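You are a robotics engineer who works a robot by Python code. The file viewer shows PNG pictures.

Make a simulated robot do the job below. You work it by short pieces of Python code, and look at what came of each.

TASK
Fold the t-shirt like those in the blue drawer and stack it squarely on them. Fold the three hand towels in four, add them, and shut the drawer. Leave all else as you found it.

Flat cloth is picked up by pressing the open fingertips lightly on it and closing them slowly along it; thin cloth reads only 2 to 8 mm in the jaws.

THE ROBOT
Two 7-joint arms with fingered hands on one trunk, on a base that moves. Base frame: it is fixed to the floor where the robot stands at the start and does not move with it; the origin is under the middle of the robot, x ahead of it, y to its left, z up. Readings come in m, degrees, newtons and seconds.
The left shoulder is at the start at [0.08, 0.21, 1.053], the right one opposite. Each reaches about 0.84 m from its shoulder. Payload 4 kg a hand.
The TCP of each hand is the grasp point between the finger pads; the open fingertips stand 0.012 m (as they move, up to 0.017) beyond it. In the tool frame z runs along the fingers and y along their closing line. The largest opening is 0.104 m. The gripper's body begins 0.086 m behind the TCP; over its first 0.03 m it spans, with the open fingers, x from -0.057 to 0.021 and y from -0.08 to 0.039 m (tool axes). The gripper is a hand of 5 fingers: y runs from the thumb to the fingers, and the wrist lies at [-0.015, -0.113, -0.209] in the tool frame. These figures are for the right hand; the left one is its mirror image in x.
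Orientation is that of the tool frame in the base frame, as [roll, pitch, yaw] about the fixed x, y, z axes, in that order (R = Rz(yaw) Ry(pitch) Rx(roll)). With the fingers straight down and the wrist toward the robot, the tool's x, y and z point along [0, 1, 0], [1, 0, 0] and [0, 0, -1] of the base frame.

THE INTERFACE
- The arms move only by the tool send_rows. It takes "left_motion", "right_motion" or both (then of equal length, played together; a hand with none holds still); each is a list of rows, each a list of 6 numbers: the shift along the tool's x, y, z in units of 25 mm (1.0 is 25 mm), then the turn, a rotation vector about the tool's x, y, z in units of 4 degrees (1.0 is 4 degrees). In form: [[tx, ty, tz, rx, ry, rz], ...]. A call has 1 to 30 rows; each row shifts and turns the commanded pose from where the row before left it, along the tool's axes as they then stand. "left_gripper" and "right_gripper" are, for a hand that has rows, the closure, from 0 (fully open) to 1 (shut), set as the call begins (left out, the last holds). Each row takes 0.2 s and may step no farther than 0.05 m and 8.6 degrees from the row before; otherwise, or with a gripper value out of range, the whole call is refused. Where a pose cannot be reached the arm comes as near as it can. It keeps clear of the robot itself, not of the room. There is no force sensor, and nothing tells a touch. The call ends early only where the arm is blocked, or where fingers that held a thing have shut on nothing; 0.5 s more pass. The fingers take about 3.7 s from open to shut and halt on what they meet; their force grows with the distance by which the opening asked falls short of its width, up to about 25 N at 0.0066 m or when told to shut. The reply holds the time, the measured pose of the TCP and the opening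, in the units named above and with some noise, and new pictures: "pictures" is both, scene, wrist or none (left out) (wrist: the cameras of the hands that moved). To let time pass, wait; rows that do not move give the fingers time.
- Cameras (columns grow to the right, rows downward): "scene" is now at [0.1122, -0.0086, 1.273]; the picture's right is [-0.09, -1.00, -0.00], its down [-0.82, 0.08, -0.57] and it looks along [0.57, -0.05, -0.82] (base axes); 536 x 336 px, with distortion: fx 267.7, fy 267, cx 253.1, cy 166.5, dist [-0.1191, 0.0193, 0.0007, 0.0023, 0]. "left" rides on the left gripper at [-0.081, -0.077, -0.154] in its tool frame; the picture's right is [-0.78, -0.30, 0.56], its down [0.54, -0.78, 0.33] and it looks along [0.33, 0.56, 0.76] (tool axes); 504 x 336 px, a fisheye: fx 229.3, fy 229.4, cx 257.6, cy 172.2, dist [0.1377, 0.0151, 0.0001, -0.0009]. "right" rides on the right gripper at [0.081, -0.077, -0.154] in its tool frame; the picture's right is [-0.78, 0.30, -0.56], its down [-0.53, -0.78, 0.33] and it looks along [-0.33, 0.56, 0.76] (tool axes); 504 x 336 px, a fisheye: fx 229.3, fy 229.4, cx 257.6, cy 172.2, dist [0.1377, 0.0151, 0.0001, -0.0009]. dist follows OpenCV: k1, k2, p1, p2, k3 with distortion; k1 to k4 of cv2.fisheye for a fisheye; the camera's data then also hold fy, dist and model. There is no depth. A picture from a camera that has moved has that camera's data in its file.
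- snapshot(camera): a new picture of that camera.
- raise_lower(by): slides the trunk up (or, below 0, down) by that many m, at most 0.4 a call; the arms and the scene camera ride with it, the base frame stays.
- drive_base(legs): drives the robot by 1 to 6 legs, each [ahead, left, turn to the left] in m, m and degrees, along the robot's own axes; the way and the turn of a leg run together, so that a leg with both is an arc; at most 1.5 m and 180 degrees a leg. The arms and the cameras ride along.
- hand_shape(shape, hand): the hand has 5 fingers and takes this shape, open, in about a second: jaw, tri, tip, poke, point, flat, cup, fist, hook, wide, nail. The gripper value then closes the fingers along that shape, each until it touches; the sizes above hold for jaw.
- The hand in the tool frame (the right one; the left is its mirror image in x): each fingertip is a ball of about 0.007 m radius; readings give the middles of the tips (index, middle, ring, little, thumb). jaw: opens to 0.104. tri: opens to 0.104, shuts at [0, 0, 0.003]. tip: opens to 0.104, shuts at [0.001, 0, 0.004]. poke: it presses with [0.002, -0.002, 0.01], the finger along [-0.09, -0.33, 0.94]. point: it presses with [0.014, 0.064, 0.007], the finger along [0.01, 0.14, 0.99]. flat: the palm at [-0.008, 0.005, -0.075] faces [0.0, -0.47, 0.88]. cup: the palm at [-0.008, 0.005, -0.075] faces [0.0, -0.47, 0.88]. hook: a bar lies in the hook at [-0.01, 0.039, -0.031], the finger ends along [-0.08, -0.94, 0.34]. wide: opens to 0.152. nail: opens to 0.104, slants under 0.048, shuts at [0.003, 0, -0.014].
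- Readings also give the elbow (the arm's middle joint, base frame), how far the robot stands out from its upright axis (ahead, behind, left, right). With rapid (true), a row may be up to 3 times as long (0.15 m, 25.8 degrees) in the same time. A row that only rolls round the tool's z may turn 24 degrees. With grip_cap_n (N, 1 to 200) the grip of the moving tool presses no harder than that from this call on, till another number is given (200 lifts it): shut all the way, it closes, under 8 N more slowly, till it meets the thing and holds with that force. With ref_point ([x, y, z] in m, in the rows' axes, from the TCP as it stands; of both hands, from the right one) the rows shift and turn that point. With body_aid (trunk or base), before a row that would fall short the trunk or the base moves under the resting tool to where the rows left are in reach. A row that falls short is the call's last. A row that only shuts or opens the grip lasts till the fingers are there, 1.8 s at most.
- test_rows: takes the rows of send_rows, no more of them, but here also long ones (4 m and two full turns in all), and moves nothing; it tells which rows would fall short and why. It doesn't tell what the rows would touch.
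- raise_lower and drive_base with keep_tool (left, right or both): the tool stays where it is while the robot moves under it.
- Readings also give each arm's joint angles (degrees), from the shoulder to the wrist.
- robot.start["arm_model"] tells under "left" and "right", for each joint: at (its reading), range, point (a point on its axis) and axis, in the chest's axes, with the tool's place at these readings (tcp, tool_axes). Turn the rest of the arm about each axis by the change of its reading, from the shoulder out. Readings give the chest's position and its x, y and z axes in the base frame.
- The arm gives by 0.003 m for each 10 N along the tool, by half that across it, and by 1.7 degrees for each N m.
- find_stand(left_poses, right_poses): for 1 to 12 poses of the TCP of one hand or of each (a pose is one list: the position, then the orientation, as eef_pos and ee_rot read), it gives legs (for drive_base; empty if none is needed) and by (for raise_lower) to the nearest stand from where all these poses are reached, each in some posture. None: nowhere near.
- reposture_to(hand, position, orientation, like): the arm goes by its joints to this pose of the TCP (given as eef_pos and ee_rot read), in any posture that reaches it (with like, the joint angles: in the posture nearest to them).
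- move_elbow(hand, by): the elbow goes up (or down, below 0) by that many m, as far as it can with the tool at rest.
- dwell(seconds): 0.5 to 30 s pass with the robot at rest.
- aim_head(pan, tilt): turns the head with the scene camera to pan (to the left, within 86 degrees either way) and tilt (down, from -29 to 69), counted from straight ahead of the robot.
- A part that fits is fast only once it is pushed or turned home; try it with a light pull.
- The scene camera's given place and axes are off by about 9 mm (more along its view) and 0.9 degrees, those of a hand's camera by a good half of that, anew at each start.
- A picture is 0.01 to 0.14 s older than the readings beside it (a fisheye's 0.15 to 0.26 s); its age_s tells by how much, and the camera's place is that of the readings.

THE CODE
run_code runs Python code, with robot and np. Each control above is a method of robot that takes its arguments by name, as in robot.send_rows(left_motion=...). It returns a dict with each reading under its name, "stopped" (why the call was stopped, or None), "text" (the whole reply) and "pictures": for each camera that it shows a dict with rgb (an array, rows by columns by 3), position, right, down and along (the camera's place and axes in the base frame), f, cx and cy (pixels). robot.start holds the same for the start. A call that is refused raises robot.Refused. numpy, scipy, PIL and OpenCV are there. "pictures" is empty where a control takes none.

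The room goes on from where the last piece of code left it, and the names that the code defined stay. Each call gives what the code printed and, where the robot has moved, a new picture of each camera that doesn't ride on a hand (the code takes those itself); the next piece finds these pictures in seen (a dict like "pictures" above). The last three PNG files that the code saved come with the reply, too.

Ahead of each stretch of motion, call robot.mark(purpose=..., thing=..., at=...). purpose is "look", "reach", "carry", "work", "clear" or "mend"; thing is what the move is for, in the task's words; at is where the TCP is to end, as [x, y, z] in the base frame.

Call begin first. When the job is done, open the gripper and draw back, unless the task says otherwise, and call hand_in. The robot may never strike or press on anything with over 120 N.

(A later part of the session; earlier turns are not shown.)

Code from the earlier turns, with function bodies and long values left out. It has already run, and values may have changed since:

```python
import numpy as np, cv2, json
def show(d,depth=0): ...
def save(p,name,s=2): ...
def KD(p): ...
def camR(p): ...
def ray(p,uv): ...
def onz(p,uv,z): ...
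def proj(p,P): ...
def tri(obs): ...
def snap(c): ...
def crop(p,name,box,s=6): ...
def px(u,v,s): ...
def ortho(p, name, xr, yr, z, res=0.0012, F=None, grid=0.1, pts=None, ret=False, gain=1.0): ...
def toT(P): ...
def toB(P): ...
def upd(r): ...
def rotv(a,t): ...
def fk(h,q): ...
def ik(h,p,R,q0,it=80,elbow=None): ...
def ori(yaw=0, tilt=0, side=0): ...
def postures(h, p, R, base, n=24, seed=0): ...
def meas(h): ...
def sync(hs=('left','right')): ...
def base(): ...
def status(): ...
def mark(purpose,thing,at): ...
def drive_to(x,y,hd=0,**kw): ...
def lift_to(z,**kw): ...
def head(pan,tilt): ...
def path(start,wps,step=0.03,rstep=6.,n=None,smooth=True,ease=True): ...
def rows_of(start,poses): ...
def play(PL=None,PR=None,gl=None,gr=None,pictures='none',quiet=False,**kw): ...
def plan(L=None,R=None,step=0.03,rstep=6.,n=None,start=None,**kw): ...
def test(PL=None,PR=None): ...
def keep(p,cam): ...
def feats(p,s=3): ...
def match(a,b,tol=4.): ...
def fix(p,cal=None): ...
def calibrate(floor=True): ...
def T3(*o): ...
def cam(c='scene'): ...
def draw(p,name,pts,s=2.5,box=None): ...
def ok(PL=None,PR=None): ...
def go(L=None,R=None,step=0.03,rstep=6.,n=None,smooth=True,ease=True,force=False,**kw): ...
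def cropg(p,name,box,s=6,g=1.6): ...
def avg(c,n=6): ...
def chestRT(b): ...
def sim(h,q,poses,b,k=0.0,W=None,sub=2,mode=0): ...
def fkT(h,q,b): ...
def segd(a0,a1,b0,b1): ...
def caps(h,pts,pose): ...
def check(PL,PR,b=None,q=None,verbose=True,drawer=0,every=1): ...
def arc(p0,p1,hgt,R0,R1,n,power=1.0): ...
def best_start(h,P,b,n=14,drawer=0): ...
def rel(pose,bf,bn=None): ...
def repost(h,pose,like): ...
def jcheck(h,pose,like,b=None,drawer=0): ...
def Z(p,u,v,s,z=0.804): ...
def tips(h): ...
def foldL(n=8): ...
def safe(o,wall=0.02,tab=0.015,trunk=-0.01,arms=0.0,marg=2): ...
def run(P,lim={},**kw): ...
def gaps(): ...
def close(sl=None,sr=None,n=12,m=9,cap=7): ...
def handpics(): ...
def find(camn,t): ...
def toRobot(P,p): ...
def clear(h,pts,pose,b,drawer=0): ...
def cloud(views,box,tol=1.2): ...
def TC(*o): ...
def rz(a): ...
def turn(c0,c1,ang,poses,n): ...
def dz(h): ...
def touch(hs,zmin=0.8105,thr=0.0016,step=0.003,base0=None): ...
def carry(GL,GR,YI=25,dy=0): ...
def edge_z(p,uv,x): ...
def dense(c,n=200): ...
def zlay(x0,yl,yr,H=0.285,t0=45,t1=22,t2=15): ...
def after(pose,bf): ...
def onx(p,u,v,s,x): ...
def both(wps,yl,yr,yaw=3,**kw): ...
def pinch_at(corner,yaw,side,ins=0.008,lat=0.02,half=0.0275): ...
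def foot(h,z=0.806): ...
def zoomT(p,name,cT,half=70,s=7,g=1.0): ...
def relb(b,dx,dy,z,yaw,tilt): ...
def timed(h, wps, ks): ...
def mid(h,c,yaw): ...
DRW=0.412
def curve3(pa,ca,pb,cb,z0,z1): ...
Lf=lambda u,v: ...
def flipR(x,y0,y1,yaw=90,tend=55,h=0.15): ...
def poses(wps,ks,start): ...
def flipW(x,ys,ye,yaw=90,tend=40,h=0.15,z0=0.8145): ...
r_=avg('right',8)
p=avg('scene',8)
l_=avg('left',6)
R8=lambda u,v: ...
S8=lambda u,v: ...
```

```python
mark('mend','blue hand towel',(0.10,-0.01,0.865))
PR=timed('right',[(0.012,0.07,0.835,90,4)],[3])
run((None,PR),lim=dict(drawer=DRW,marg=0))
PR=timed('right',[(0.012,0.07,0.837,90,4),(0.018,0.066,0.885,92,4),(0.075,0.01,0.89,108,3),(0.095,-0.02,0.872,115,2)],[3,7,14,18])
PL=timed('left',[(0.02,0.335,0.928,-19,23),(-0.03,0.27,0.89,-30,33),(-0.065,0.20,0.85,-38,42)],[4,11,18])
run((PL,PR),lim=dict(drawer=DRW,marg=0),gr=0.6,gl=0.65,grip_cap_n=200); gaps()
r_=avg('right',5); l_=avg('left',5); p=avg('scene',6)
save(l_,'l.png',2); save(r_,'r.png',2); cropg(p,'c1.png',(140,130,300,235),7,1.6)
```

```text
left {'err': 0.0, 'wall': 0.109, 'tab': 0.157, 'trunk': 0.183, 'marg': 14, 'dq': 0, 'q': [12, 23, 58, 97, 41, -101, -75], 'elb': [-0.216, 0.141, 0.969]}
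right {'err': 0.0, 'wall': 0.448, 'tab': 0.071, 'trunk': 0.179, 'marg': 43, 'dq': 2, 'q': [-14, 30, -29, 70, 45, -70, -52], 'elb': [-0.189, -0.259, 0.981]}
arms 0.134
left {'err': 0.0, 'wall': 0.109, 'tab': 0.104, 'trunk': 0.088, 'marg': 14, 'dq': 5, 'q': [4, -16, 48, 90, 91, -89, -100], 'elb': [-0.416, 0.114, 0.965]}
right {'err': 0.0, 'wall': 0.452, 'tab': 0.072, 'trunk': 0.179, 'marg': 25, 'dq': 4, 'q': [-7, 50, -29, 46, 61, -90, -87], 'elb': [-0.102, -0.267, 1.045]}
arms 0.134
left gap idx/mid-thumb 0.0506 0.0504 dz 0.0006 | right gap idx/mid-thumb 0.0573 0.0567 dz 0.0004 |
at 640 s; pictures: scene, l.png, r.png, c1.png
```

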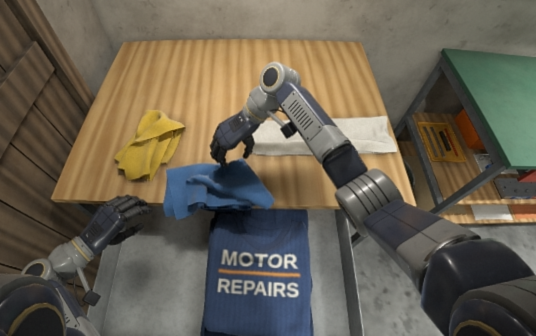

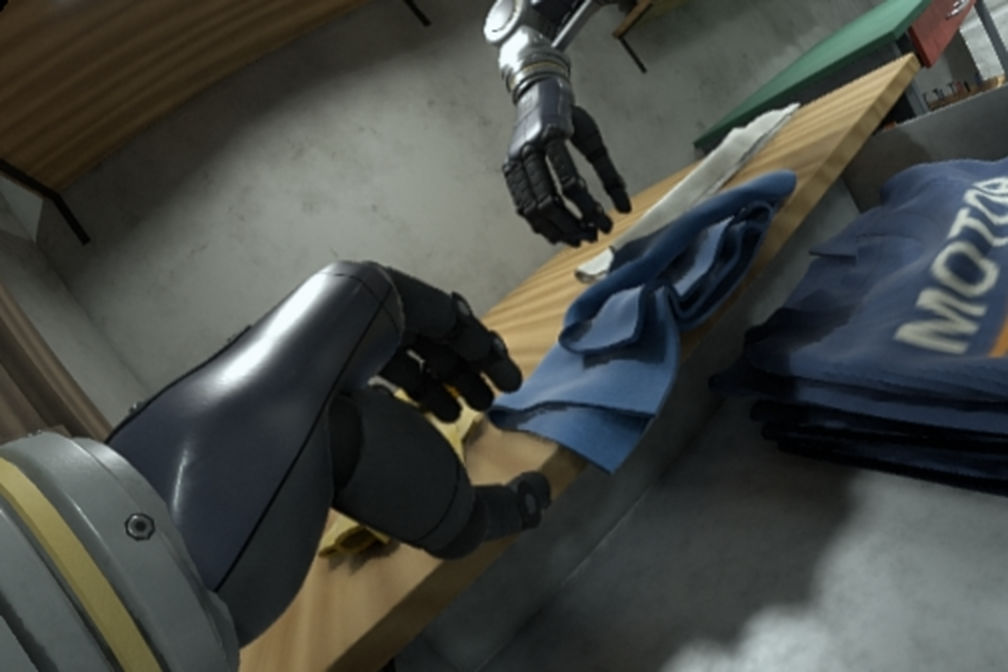

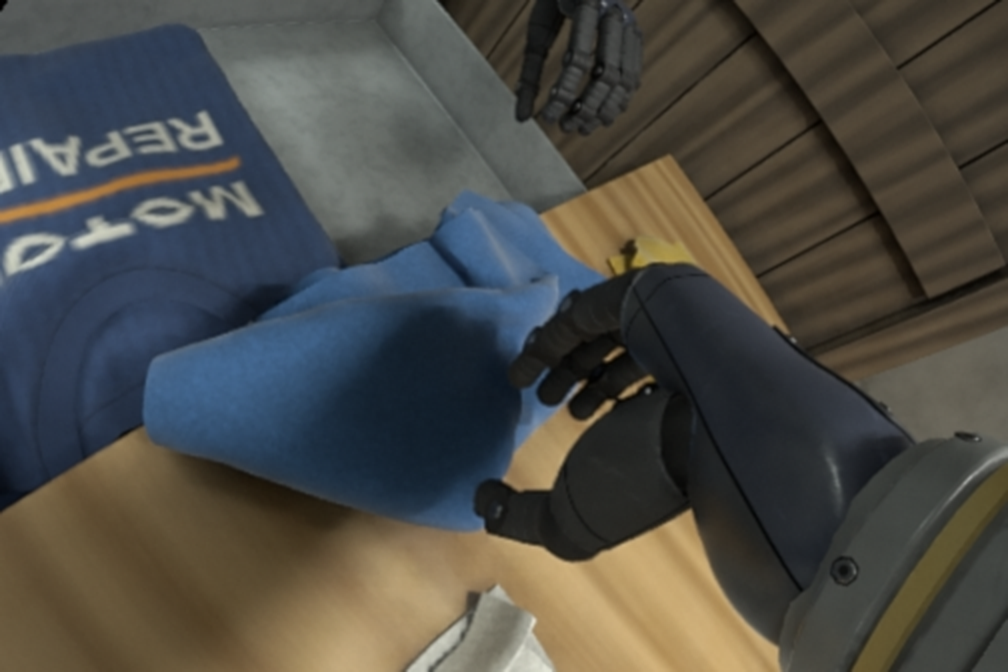

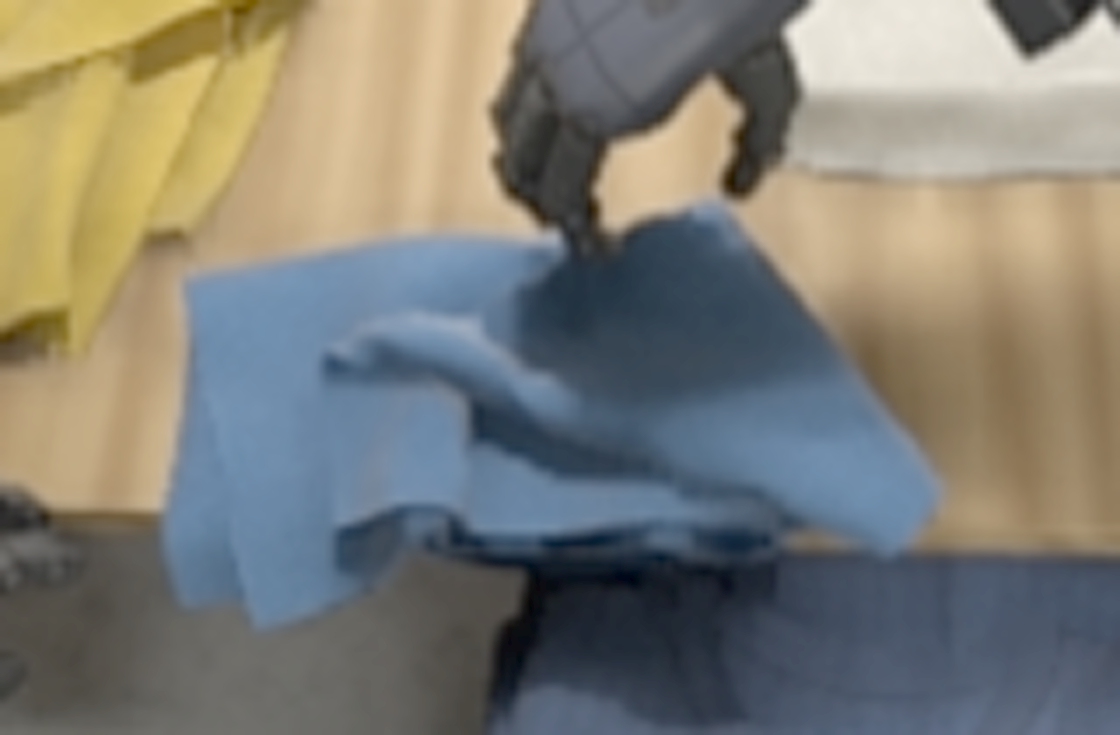

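```python
r_=avg('right',10); l_=avg('left',8)
cropg(r_,'r.png',(60,130,290,300),5,2.0); cropg(l_,'l.png',(235,75,410,250),6,1.9)
```

```text
at 640 s; pictures: r.png, l.png
```

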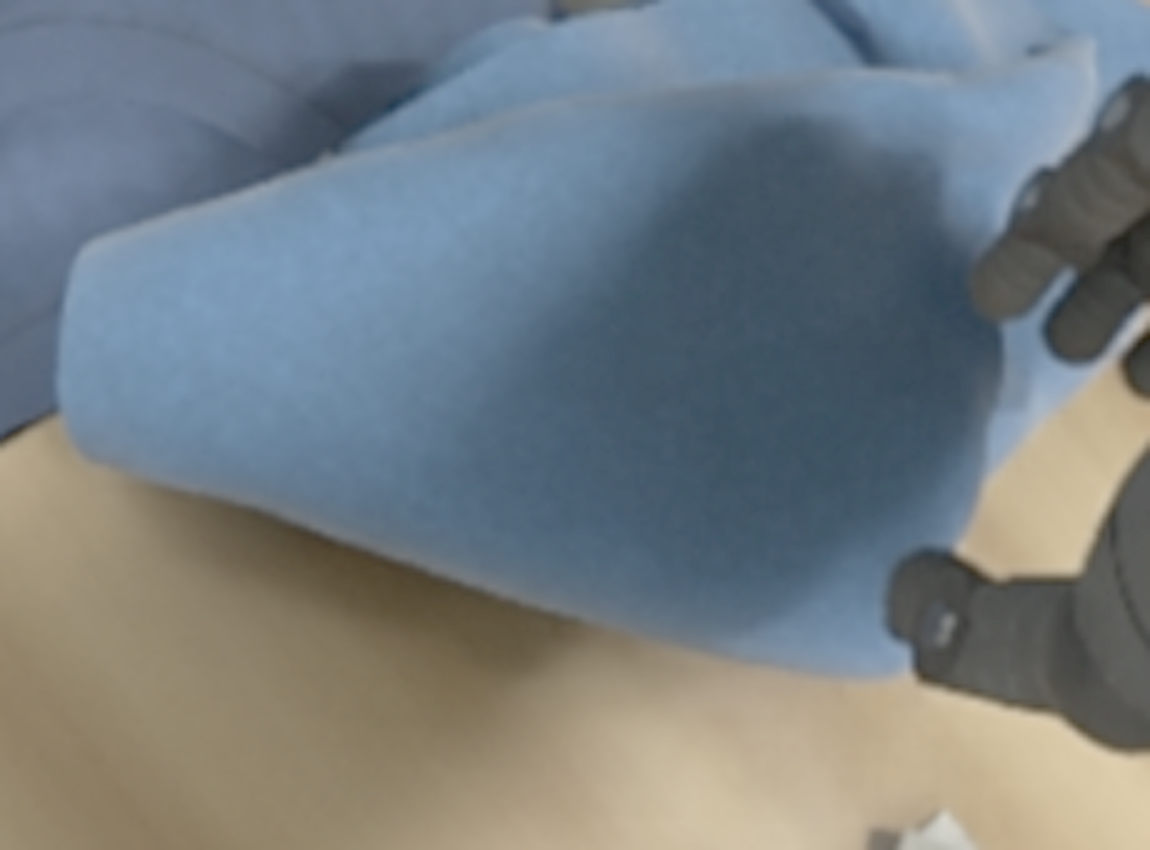

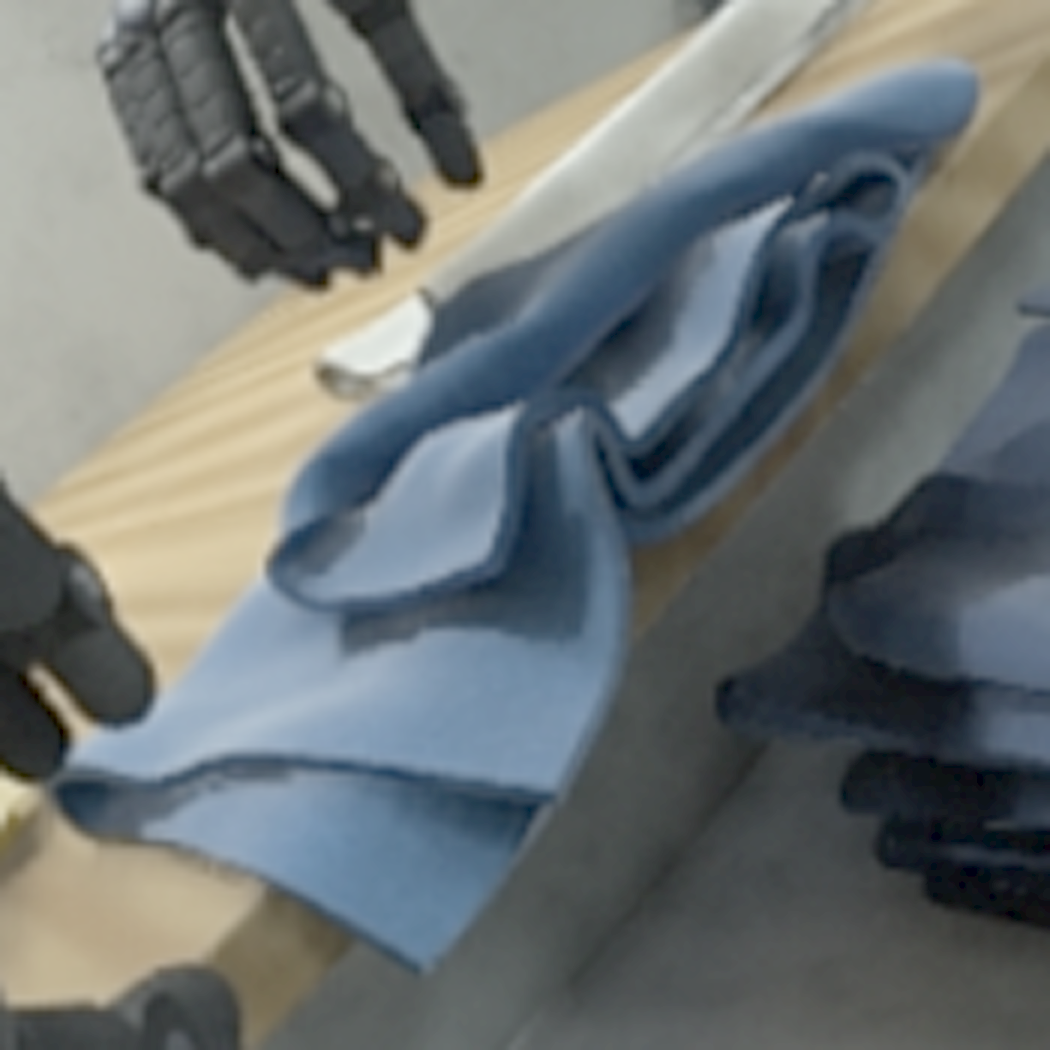

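```python
p=avg('scene',10)
cropg(p,'c1.png',(155,165,235,230),14,1.7)
L6=lambda u,v:(l_,235+u/6,75+v/6,1); S7=lambda u,v:(p,140+u/7,130+v/7,1)
print('C3',T3(L6(505,568),S7(337,528)))
print('C2',T3(L6(558,798),S7(255,628)))
print('C1',T3(L6(425,968),S7(180,604)))
print('ridge top',T3(L6(565,392),S7(425,508)))
print('apex',T3(L6(272,570),S7(328,352)))
```

```text
C3 (array([-0.0189,  0.1   ,  0.8209]), [[-1.5, 0.2], [0.5, 0.5]])
C2 (array([-0.0485,  0.1341,  0.7949]), [[-0.8, 0.1], [0.2, 0.2]])
C1 (array([-0.0353,  0.1686,  0.7836]), [[-0.8, 0.1], [0.2, 0.2]])
ridge top (array([-0.0181,  0.064 ,  0.8382]), [[-1.6, 0.2], [0.5, 0.6]])
apex (array([0.0497, 0.1107, 0.8335]), [[-0.4, 0.1], [0.2, 0.1]])
at 640 s; pictures: c1.png
```

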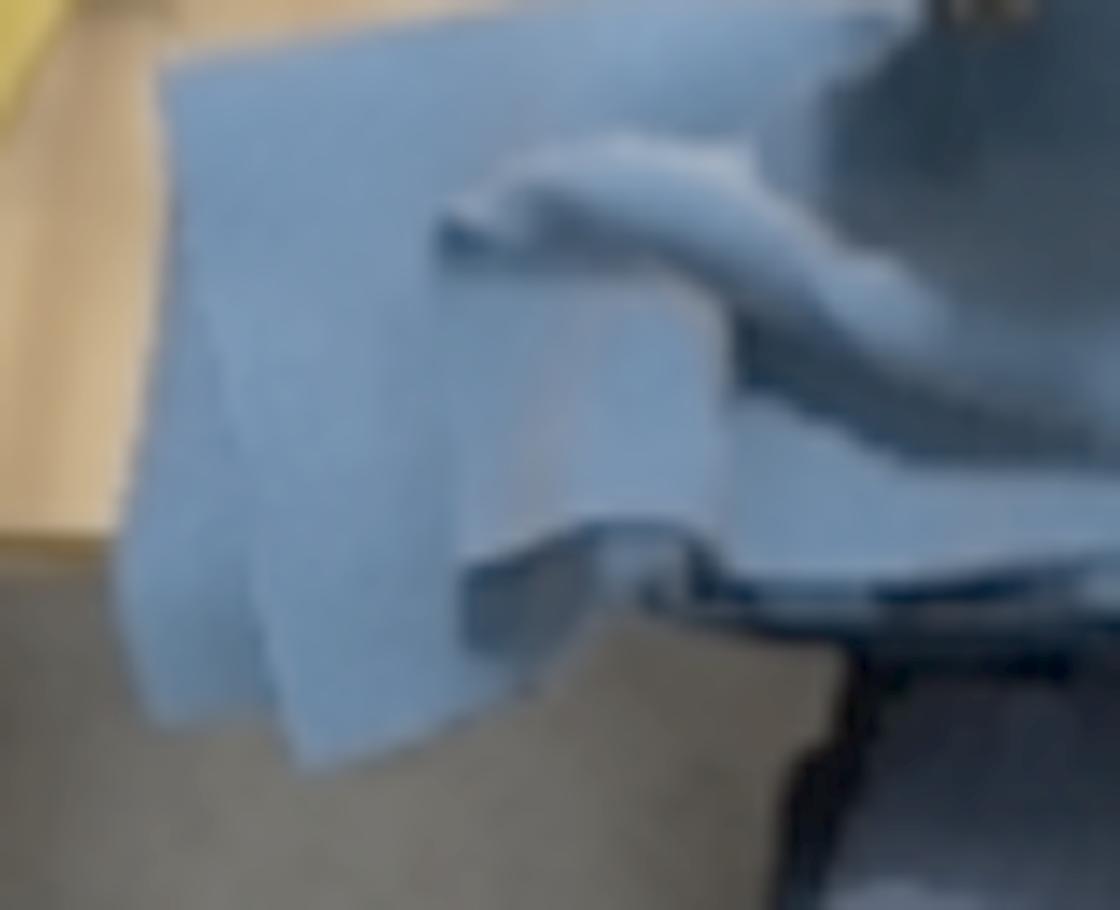

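```python
def tcp_for_thumb(h,pos,yaw,tilt,t=(0,-0.0235,0.003)): return np.array(pos)-ori(yaw,tilt)@np.array(t)
a=tcp_for_thumb('left',(-0.012,0.135,0.8185),-70,50); b_=tcp_for_thumb('left',(-0.006,0.116,0.8155),-70,50); print(a,b_)
mark('mend','blue hand towel',b_)
PL=timed('left',[(-0.03,0.17,0.852,-60,48),(*a,-70,50),(*b_,-70,50)],[7,13,16])
PR=timed('right',[(0.075,-0.10,0.915,90,5),(0.05,-0.30,0.93,40,10),(0.04,-0.43,0.92,15,10)],[4,11,16])
run((PL,PR),lim=dict(drawer=DRW,marg=0,tab=0.01),gl=0.7,gr=0.57,grip_cap_n=200); gaps(); print(tips('left'))
l_=avg('left',5); p=avg('scene',6)
cropg(l_,'l.png',(200,130,370,290),6,1.8); cropg(p,'c1.png',(135,160,235,230),11,1.7)
```

```text
[-0.00761962  0.122965    0.83843041] [-0.00161962  0.103965    0.83543041]
left {'err': 0.0, 'wall': 0.141, 'tab': 0.029, 'trunk': 0.104, 'marg': 1, 'dq': 11, 'q': [18, 10, 23, 64, 77, -108, -109], 'elb': [-0.29, 0.139, 0.952]}
right {'err': 0.0, 'wall': 0.554, 'tab': 0.123, 'trunk': 0.167, 'marg': 21, 'dq': 9, 'q': [44, 11, -2, 105, 38, -87, -48], 'elb': [-0.293, -0.311, 0.953]}
arms 0.218
left gap idx/mid-thumb 0.046 0.0453 dz -0.0 | right gap idx/mid-thumb 0.0589 0.059 dz 0.0002 | 
[[-0.0061  0.0228  0.0036]
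 [ 0.0112  0.0221  0.0041]
 [ 0.0268  0.0228  0.0001]
 [ 0.0412  0.0251 -0.012 ]
 [ 0.     -0.0232  0.0032]]
at 644 s; pictures: scene, l.png, c1.png
```

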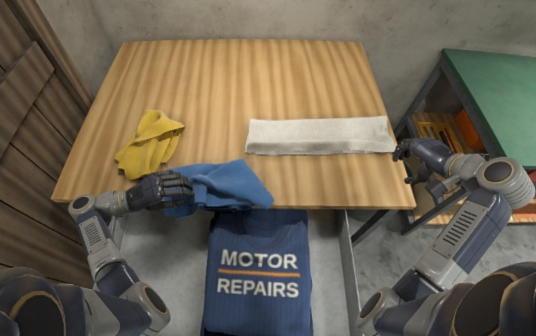

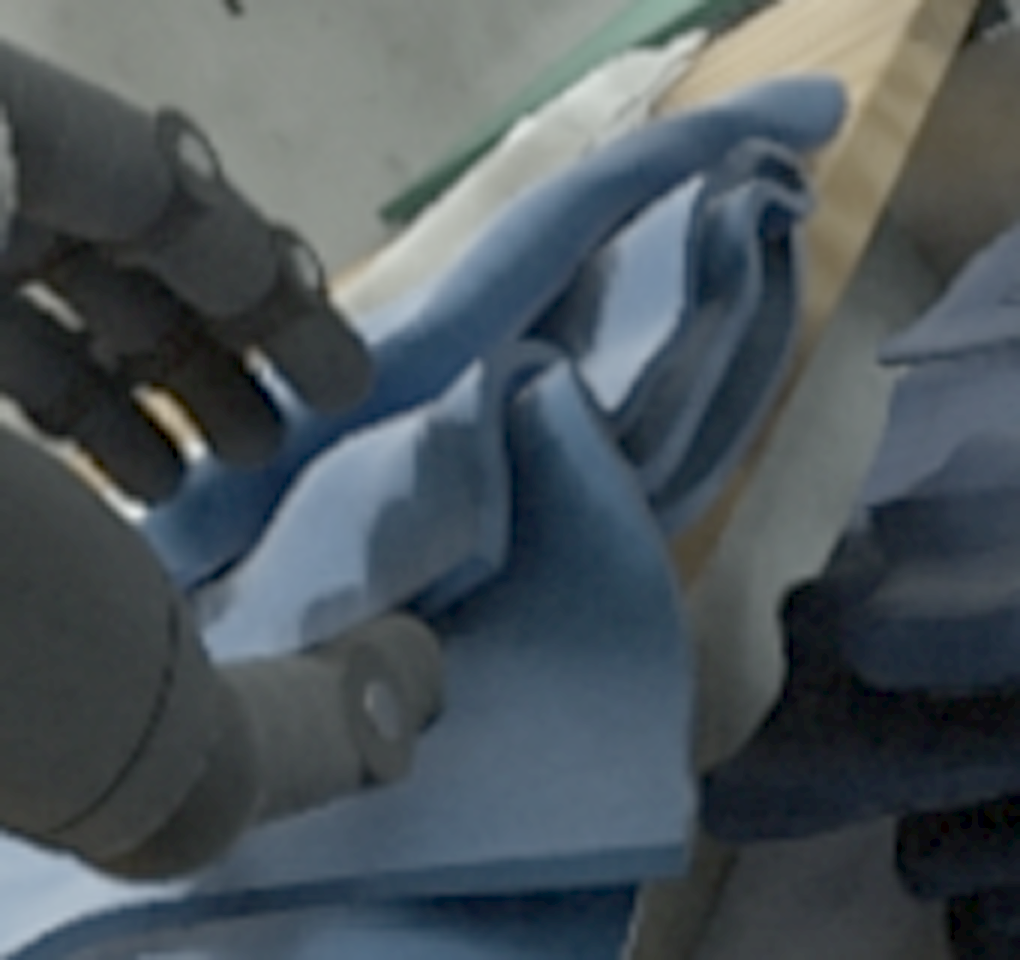

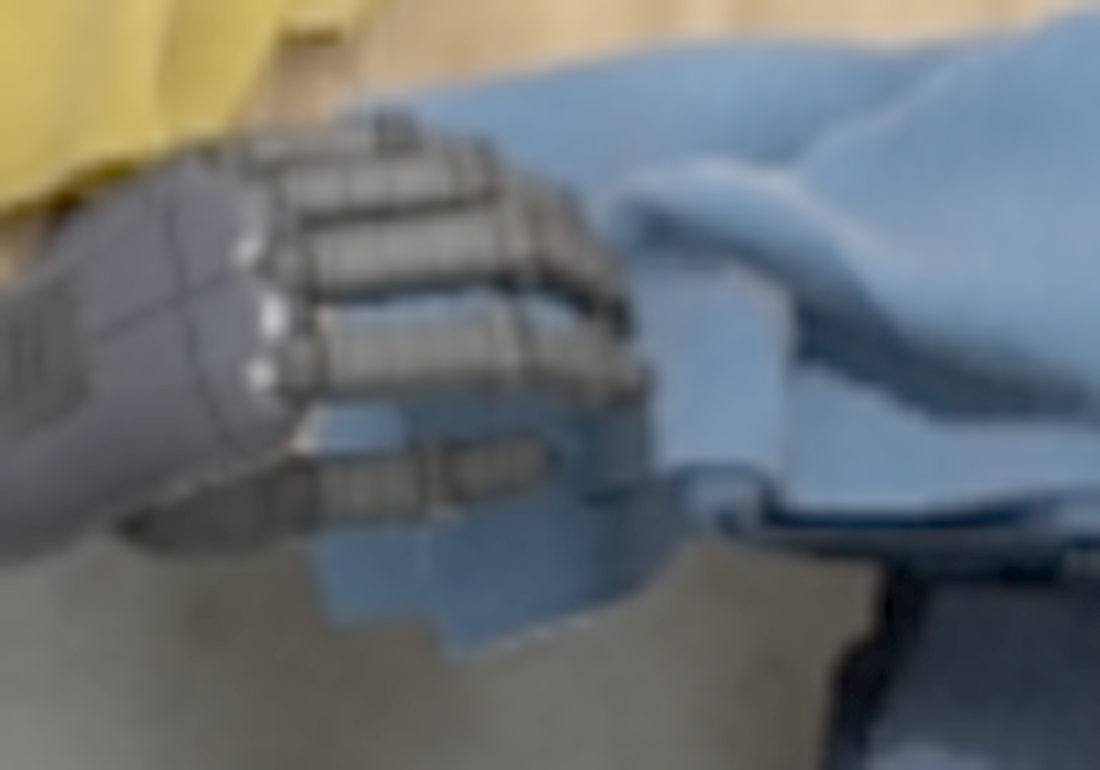

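```python
def ony(pic,u,v,y):
    a=Z(pic,u,v,1,0.80); b=Z(pic,u,v,1,0.83); t=(y-a[1])/(b[1]-a[1]); return (a+(b-a)*t).round(4)
for u,v in((492,568),(425,608)): print([ony(l_,200+u/6,130+v/6,y) for y in(0.098,0.102)])
S11=lambda u,v:(p,135+u/11,160+v/11,1)
print(T3((l_,200+492/6,130+568/6,1),S11(588,494)))
print('thumb',T3((l_,200+398/6,130+662/6,1),S11(535,462)),meas('left')[0]+meas('left')[1]@tips('left')[4])
```

```text
[array([-0.0141,  0.098 ,  0.8172]), array([-0.0178,  0.102 ,  0.819 ])]
[array([0.0013, 0.098 , 0.8148]), array([-0.0029,  0.102 ,  0.8167])]
(array([-0.0157,  0.1004,  0.8184]), [[-0.6, 0.1], [0.1, 0.2]])
thumb (array([-0.0063,  0.1153,  0.8166]), [[0.1, -0.0], [-0.0, -0.0]]) [-0.00647826  0.11617132  0.81557088]
at 644 s; pictures: none, as the robot has not moved
```

```python
for u,v,y in((688,858,0.134),(560,868,0.137),(430,878,0.14),(300,893,0.143)): print('L2 edge',ony(l_,200+u/6,130+v/6,y))
print(T3((l_,200+688/6,130+858/6,1),S11(452,655)))
a=tcp_for_thumb('left',(-0.034,0.165,0.815),-62,50); b_=tcp_for_thumb('left',(-0.037,0.153,0.7965),-62,50); print(a,b_)
mark('mend','blue hand towel',b_)
PL=timed('left',[(*a,-64,50),(*b_,-62,50)],[4,7])
run((PL,None),lim=dict(drawer=DRW,marg=0,tab=0.005)); gaps()
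l_=avg('left',5); p=avg('scene',6)
cropg(l_,'l.png',(200,130,370,290),6,1.8); cropg(p,'c1.png',(135,160,235,230),11,1.7)
```

```text
L2 edge [-0.0456  0.134   0.7927]
L2 edge [-0.0315  0.137   0.7967]
L2 edge [-0.0155  0.14    0.8007]
L2 edge [0.0036 0.143  0.8036]
(array([-0.0471,  0.1354,  0.7938]), [[0.3, -0.0], [-0.0, -0.1]])
[-0.0279873   0.15369176  0.83493041] [-0.0309873   0.14169176  0.81643041]
left {'err': 0.0, 'wall': 0.15, 'tab': 0.031, 'trunk': 0.154, 'marg': 1, 'dq': 5, 'q': [23, 5, 29, 65, 76, -110, -113], 'elb': [-0.309, 0.131, 0.95]}
right {'err': 0.0, 'wall': 0.688, 'tab': 0.149, 'trunk': 0.168, 'marg': 27, 'dq': 0, 'q': [41, 11, 2, 106, 38, -88, -49], 'elb': [-0.292, -0.308, 0.952]}
arms 0.304
left gap idx/mid-thumb 0.046 0.0453 dz -0.0003 | right gap idx/mid-thumb 0.0589 0.059 dz 0.0003 |
at 646 s; pictures: scene, l.png, c1.png
```

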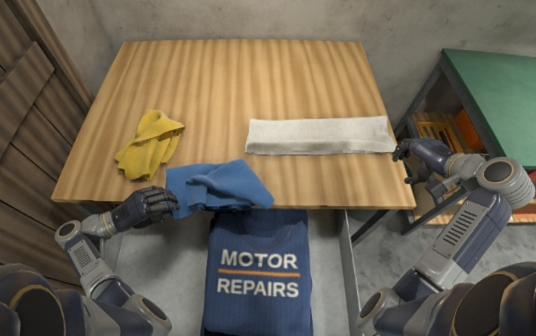

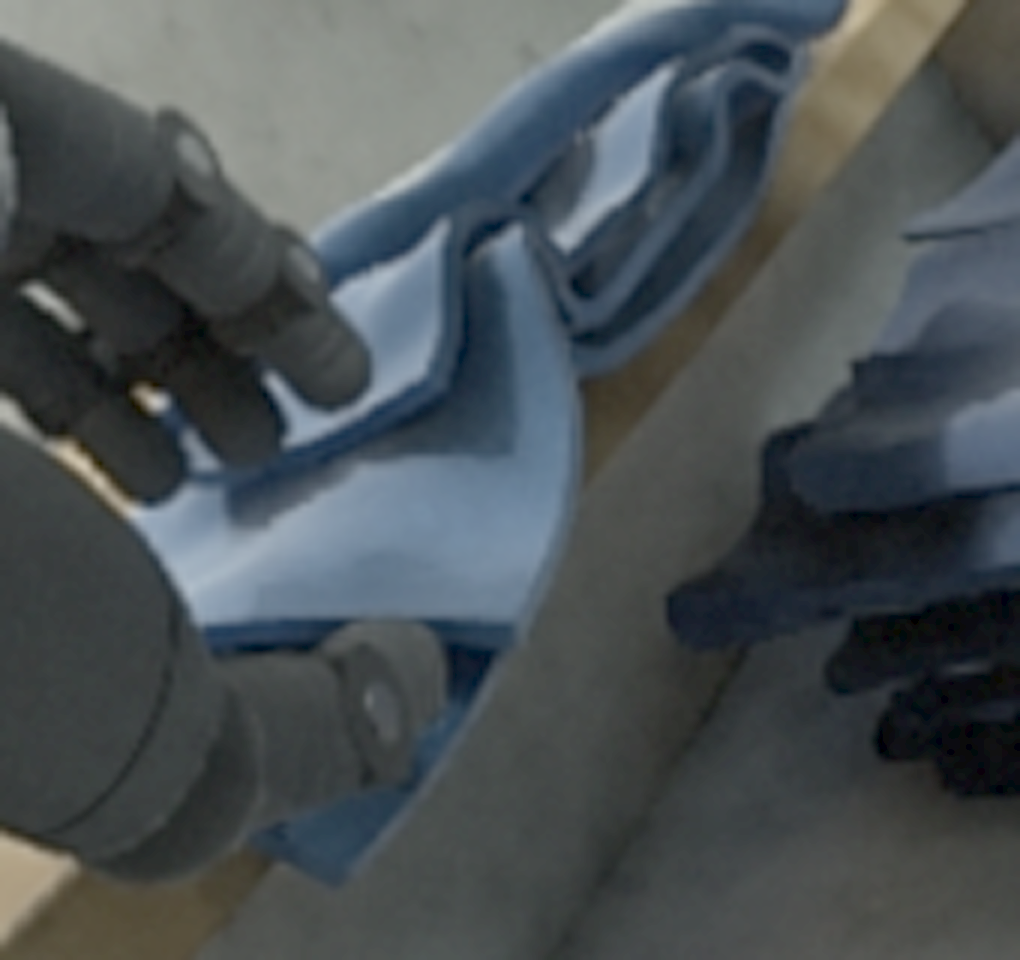

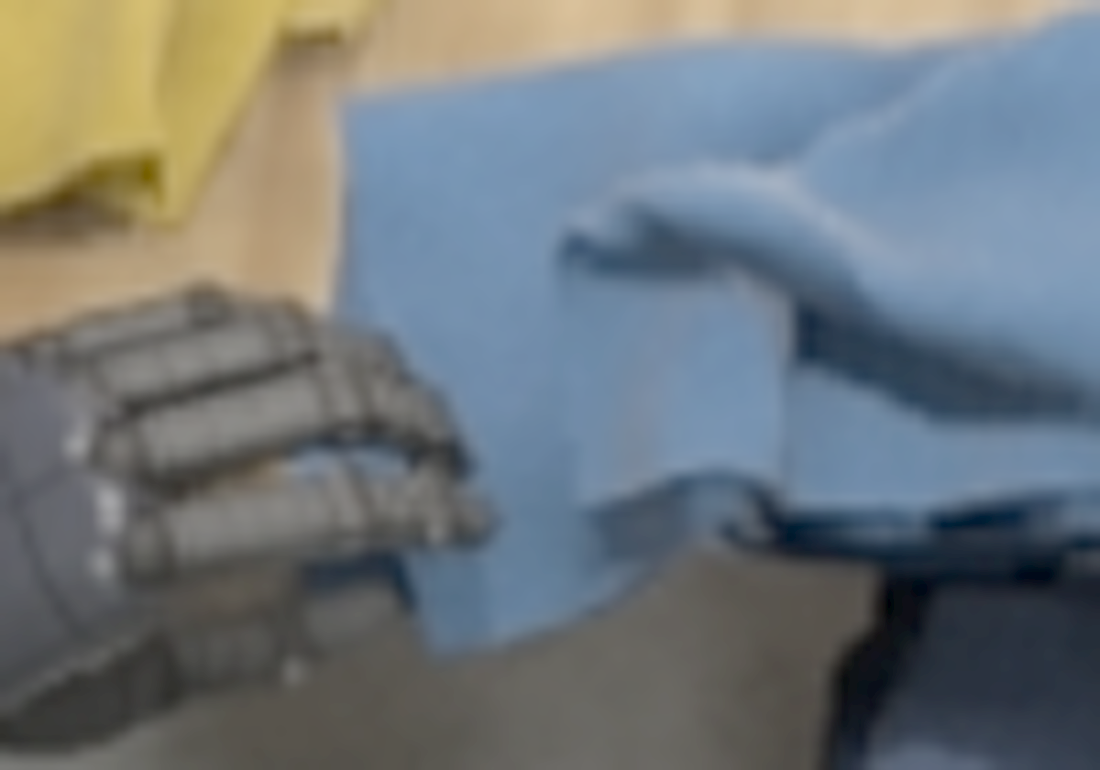

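```python
a=tcp_for_thumb('left',(-0.036,0.149,0.7893),-62,50); b_=tcp_for_thumb('left',(-0.034,0.134,0.7895),-62,50); c_=tcp_for_thumb('left',(-0.031,0.119,0.795),-62,50)
PL=timed('left',[(*a,-62,50),(*b_,-62,50),(*c_,-62,50)],[2,4,7])
run((PL,None),lim=dict(drawer=DRW,marg=0,tab=0.0)); gaps()
l_=avg('left',5); p=avg('scene',6)
cropg(l_,'l.png',(200,130,370,290),6,1.8); cropg(p,'c1.png',(135,160,235,230),11,1.7)
```

```text
left {'err': 0.0, 'wall': 0.167, 'tab': 0.024, 'trunk': 0.145, 'marg': 5, 'dq': 2, 'q': [13, 1, 30, 68, 81, -103, -112], 'elb': [-0.331, 0.124, 0.95]}
right {'err': 0.0, 'wall': 0.688, 'tab': 0.149, 'trunk': 0.168, 'marg': 27, 'dq': 0, 'q': [41, 11, 2, 106, 38, -88, -49], 'elb': [-0.292, -0.308, 0.952]}
arms 0.304
left gap idx/mid-thumb 0.046 0.0453 dz -0.0 | right gap idx/mid-thumb 0.0589 0.059 dz 0.0002 |
at 648 s; pictures: scene, l.png, c1.png
```

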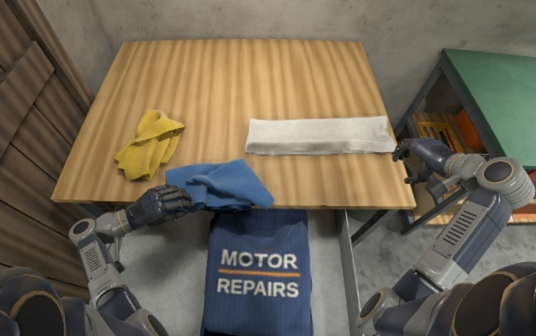

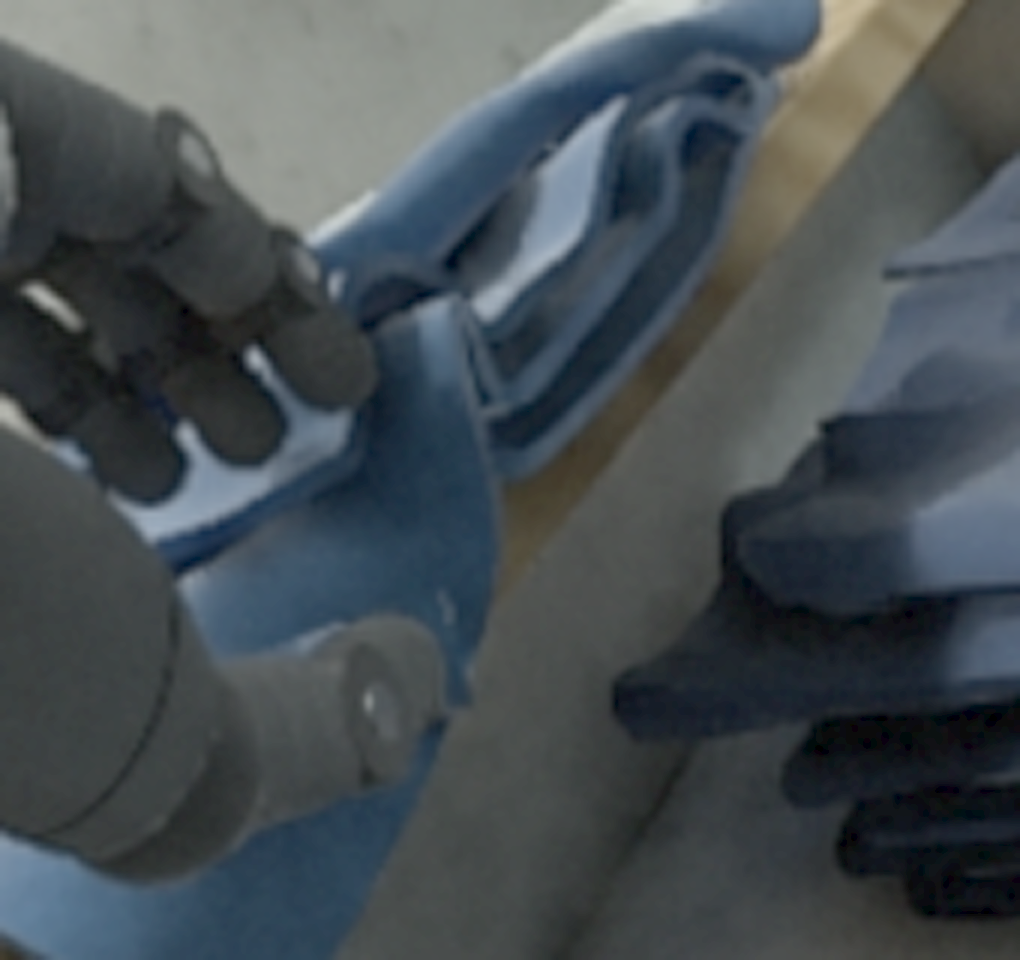

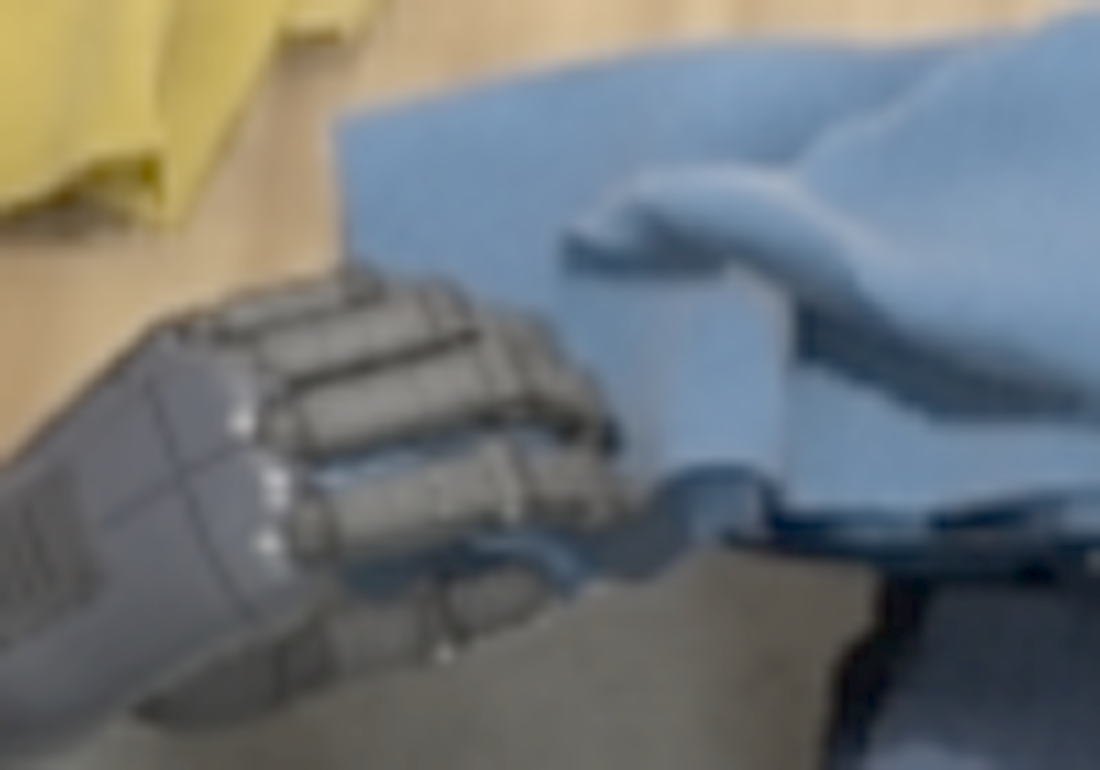

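```python
T=lambda x,y,z:(*tcp_for_thumb('left',(x,y,z),-62,50),-62,50)
PL=timed('left',[T(-0.037,0.140,0.789),T(-0.042,0.153,0.783)],[4,7])
run((PL,None),lim=dict(drawer=DRW,marg=0,tab=0.0))
l_=avg('left',5); p=avg('scene',6)
cropg(l_,'l.png',(200,130,370,290),6,1.8); cropg(p,'c1.png',(135,160,235,230),11,1.7)
```

```text
left {'err': 0.0, 'wall': 0.165, 'tab': 0.026, 'trunk': 0.146, 'marg': 4, 'dq': 2, 'q': [19, 6, 34, 62, 73, -111, -116], 'elb': [-0.306, 0.13, 0.95]}
right {'err': 0.0, 'wall': 0.688, 'tab': 0.149, 'trunk': 0.168, 'marg': 27, 'dq': 0, 'q': [41, 11, 2, 106, 38, -88, -49], 'elb': [-0.292, -0.308, 0.952]}
arms 0.304
at 650 s; pictures: scene, l.png, c1.png
```

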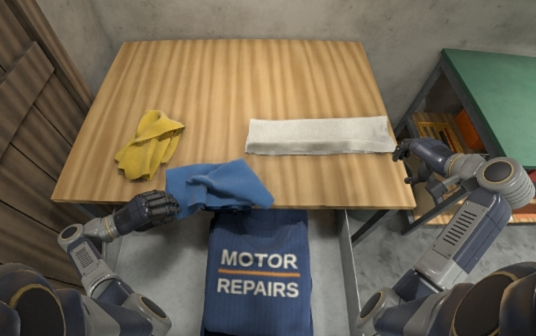

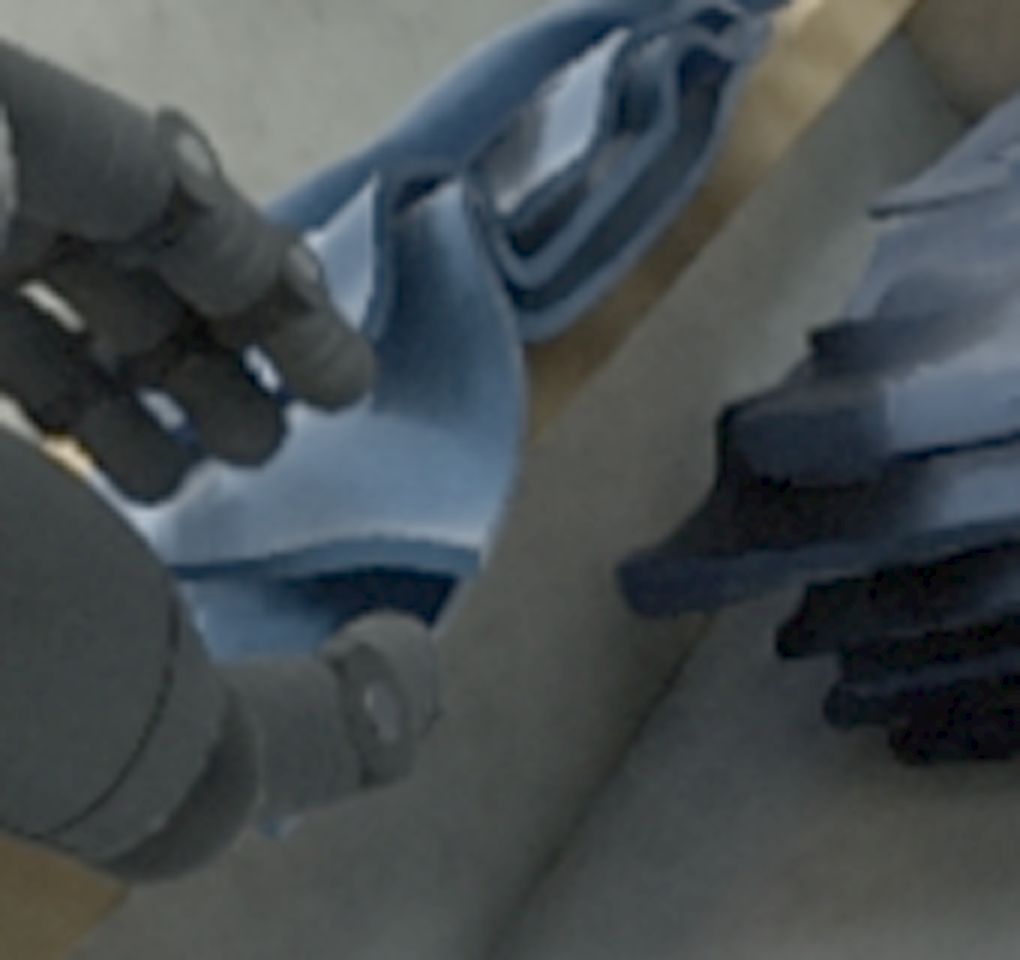

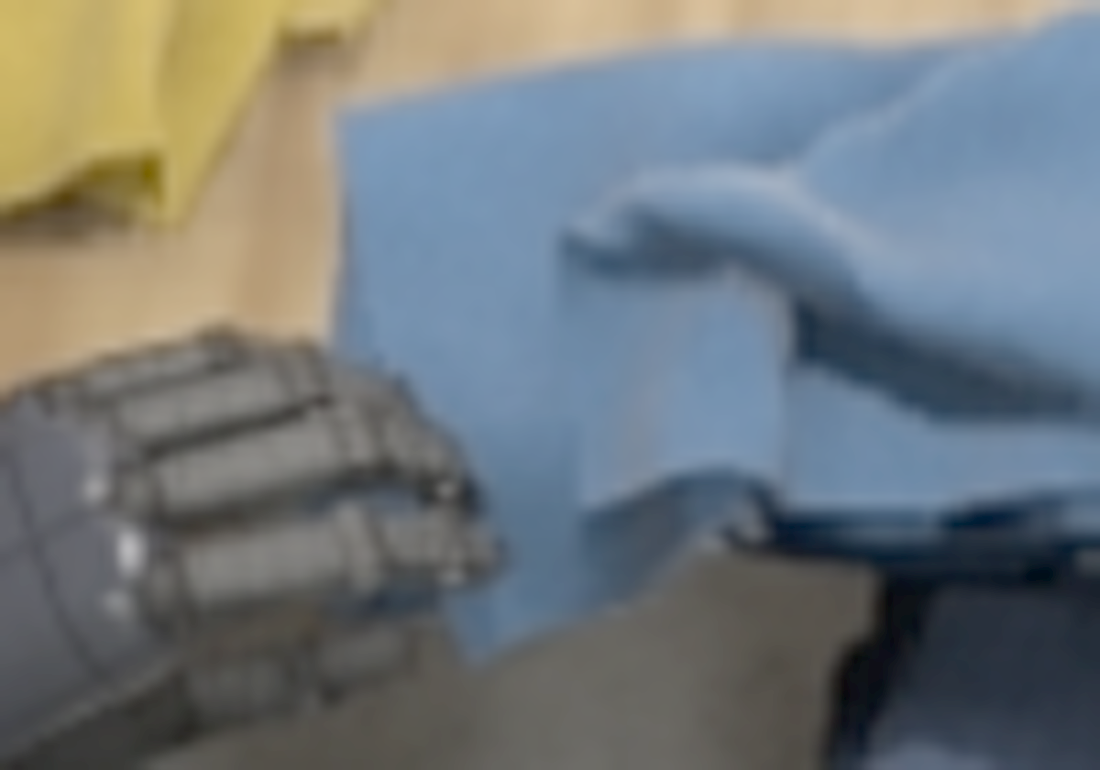

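```python
c2,e=T3((l_,200+478/6,130+562/6,1),S11(472,662)); print(c2,e)
print([ony(l_,200+u/6,130+v/6,c2[1]+dy) for u,v,dy in((380,550,0.003),(280,568,0.006))])
T2=lambda x,y,z,t=-0.029:(*tcp_for_thumb('left',(x,y,z),-62,56,(0,t,0.003)),-62,56)
zz=min(0.784,c2[2]-0.0085)
PL=timed('left',[T2(-0.041,0.148,zz),T2(-0.039,c2[1]-0.002,zz),T2(-0.035,c2[1]-0.013,zz+0.004),T2(-0.033,c2[1]-0.014,0.794)],[3,6,8,10])
run((PL,None),lim=dict(drawer=DRW,marg=0,tab=0.0),gl=0.59); gaps()
l_=avg('left',5); p=avg('scene',6)
cropg(l_,'l.png',(200,130,370,290),6,1.8); cropg(p,'c1.png',(135,160,235,230),11,1.7)
```

```text
[-0.0454  0.1334  0.7857] [[1.1, -0.2], [-0.2, -0.3]]
[array([-0.031 ,  0.1364,  0.7934]), array([-0.0112,  0.1394,  0.7968])]
left {'err': 0.0, 'wall': 0.165, 'tab': 0.02, 'trunk': 0.148, 'marg': 2, 'dq': 4, 'q': [14, 3, 31, 63, 84, -106, -115], 'elb': [-0.324, 0.125, 0.949]}
right {'err': 0.0, 'wall': 0.688, 'tab': 0.149, 'trunk': 0.168, 'marg': 27, 'dq': 0, 'q': [41, 11, 2, 106, 38, -88, -49], 'elb': [-0.292, -0.308, 0.952]}
arms 0.304
left gap idx/mid-thumb 0.0576 0.0581 dz 0.0007 | right gap idx/mid-thumb 0.0589 0.059 dz 0.0003 |
at 652 s; pictures: scene, l.png, c1.png
```

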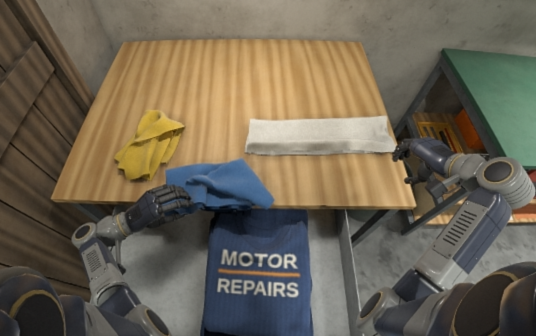

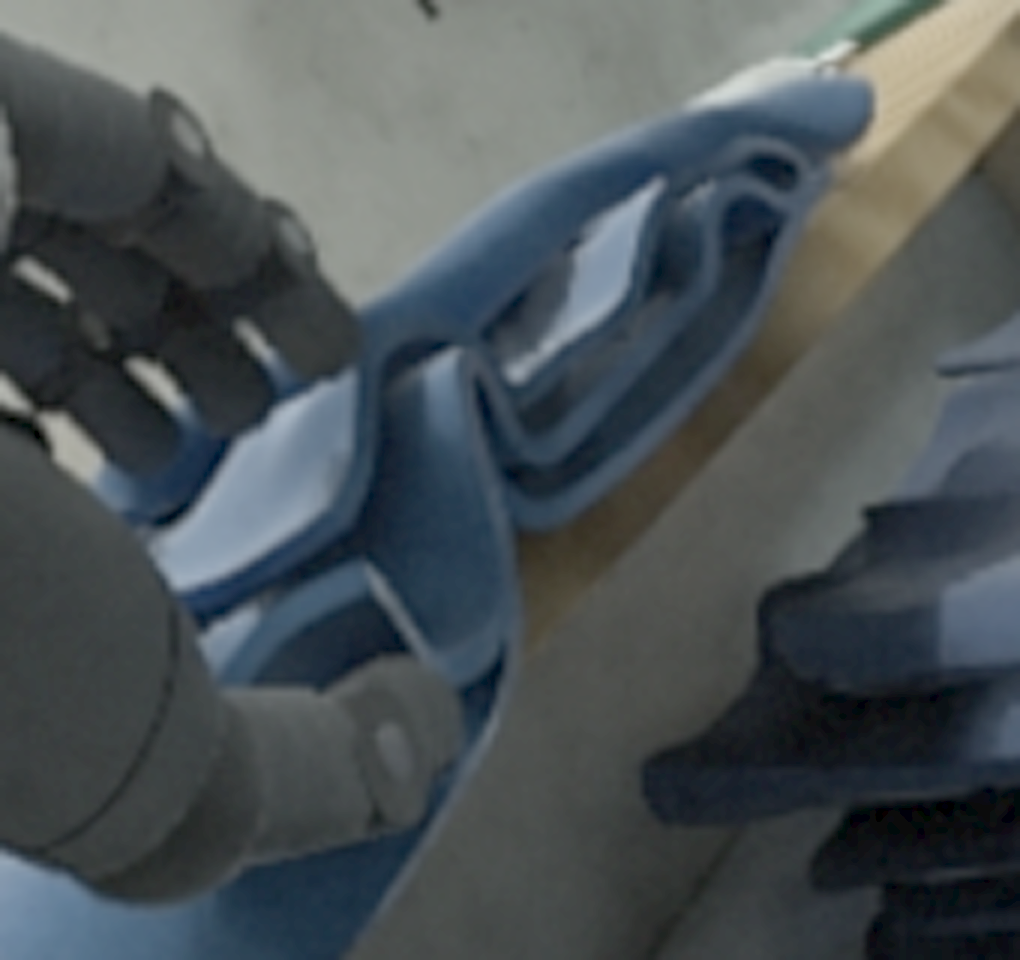

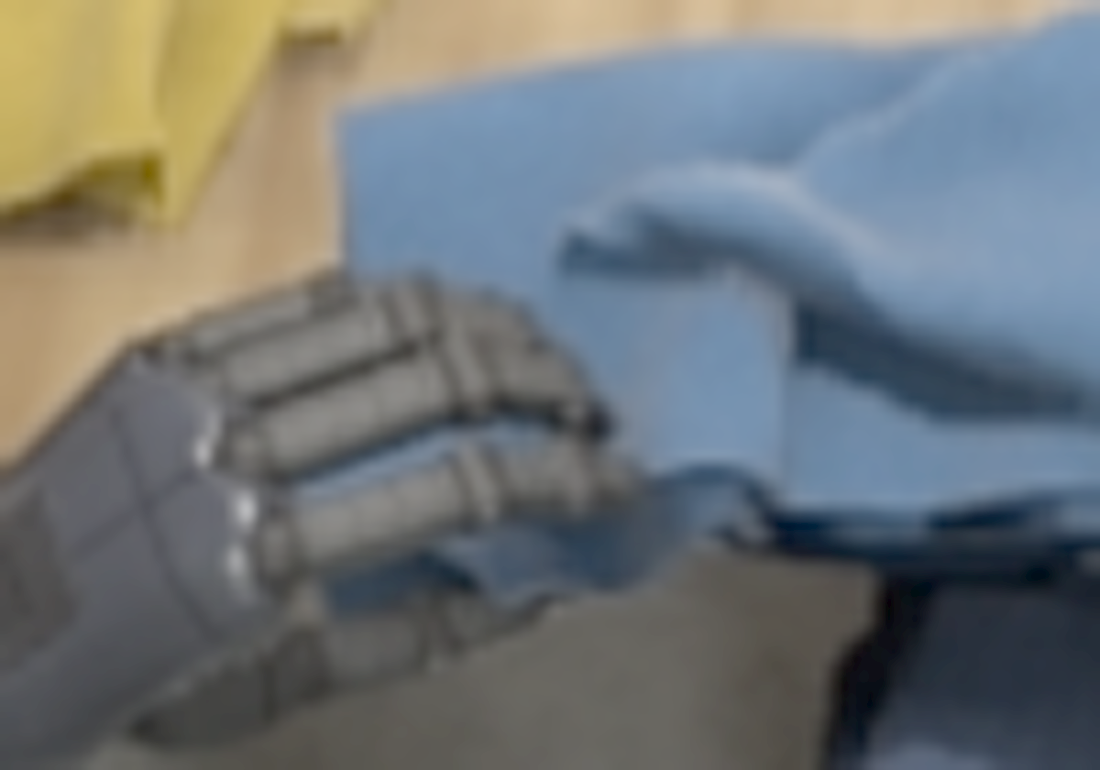

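```python
e_=tcp_for_thumb('left',(-0.036,0.124,0.803),-62,56,(0,-0.008,0.003))
m_=tcp_for_thumb('left',(-0.035,0.122,0.801),-62,56,(0,-0.02,0.003))
PL=timed('left',[(*m_,-62,56),(*e_,-62,56),(*e_,-62,56)],[4,8,11])
play(PL,None,gl=1,grip_cap_n=7); gaps()
l_=avg('left',5); p=avg('scene',6)
cropg(l_,'l.png',(200,130,370,290),6,1.8); cropg(p,'c1.png',(135,160,235,230),11,1.7)
```

```text
left gap idx/mid-thumb 0.0133 0.0133 dz 0.0005 | right gap idx/mid-thumb 0.0589 0.059 dz 0.0002 |
at 655 s; pictures: scene, l.png, c1.png
```

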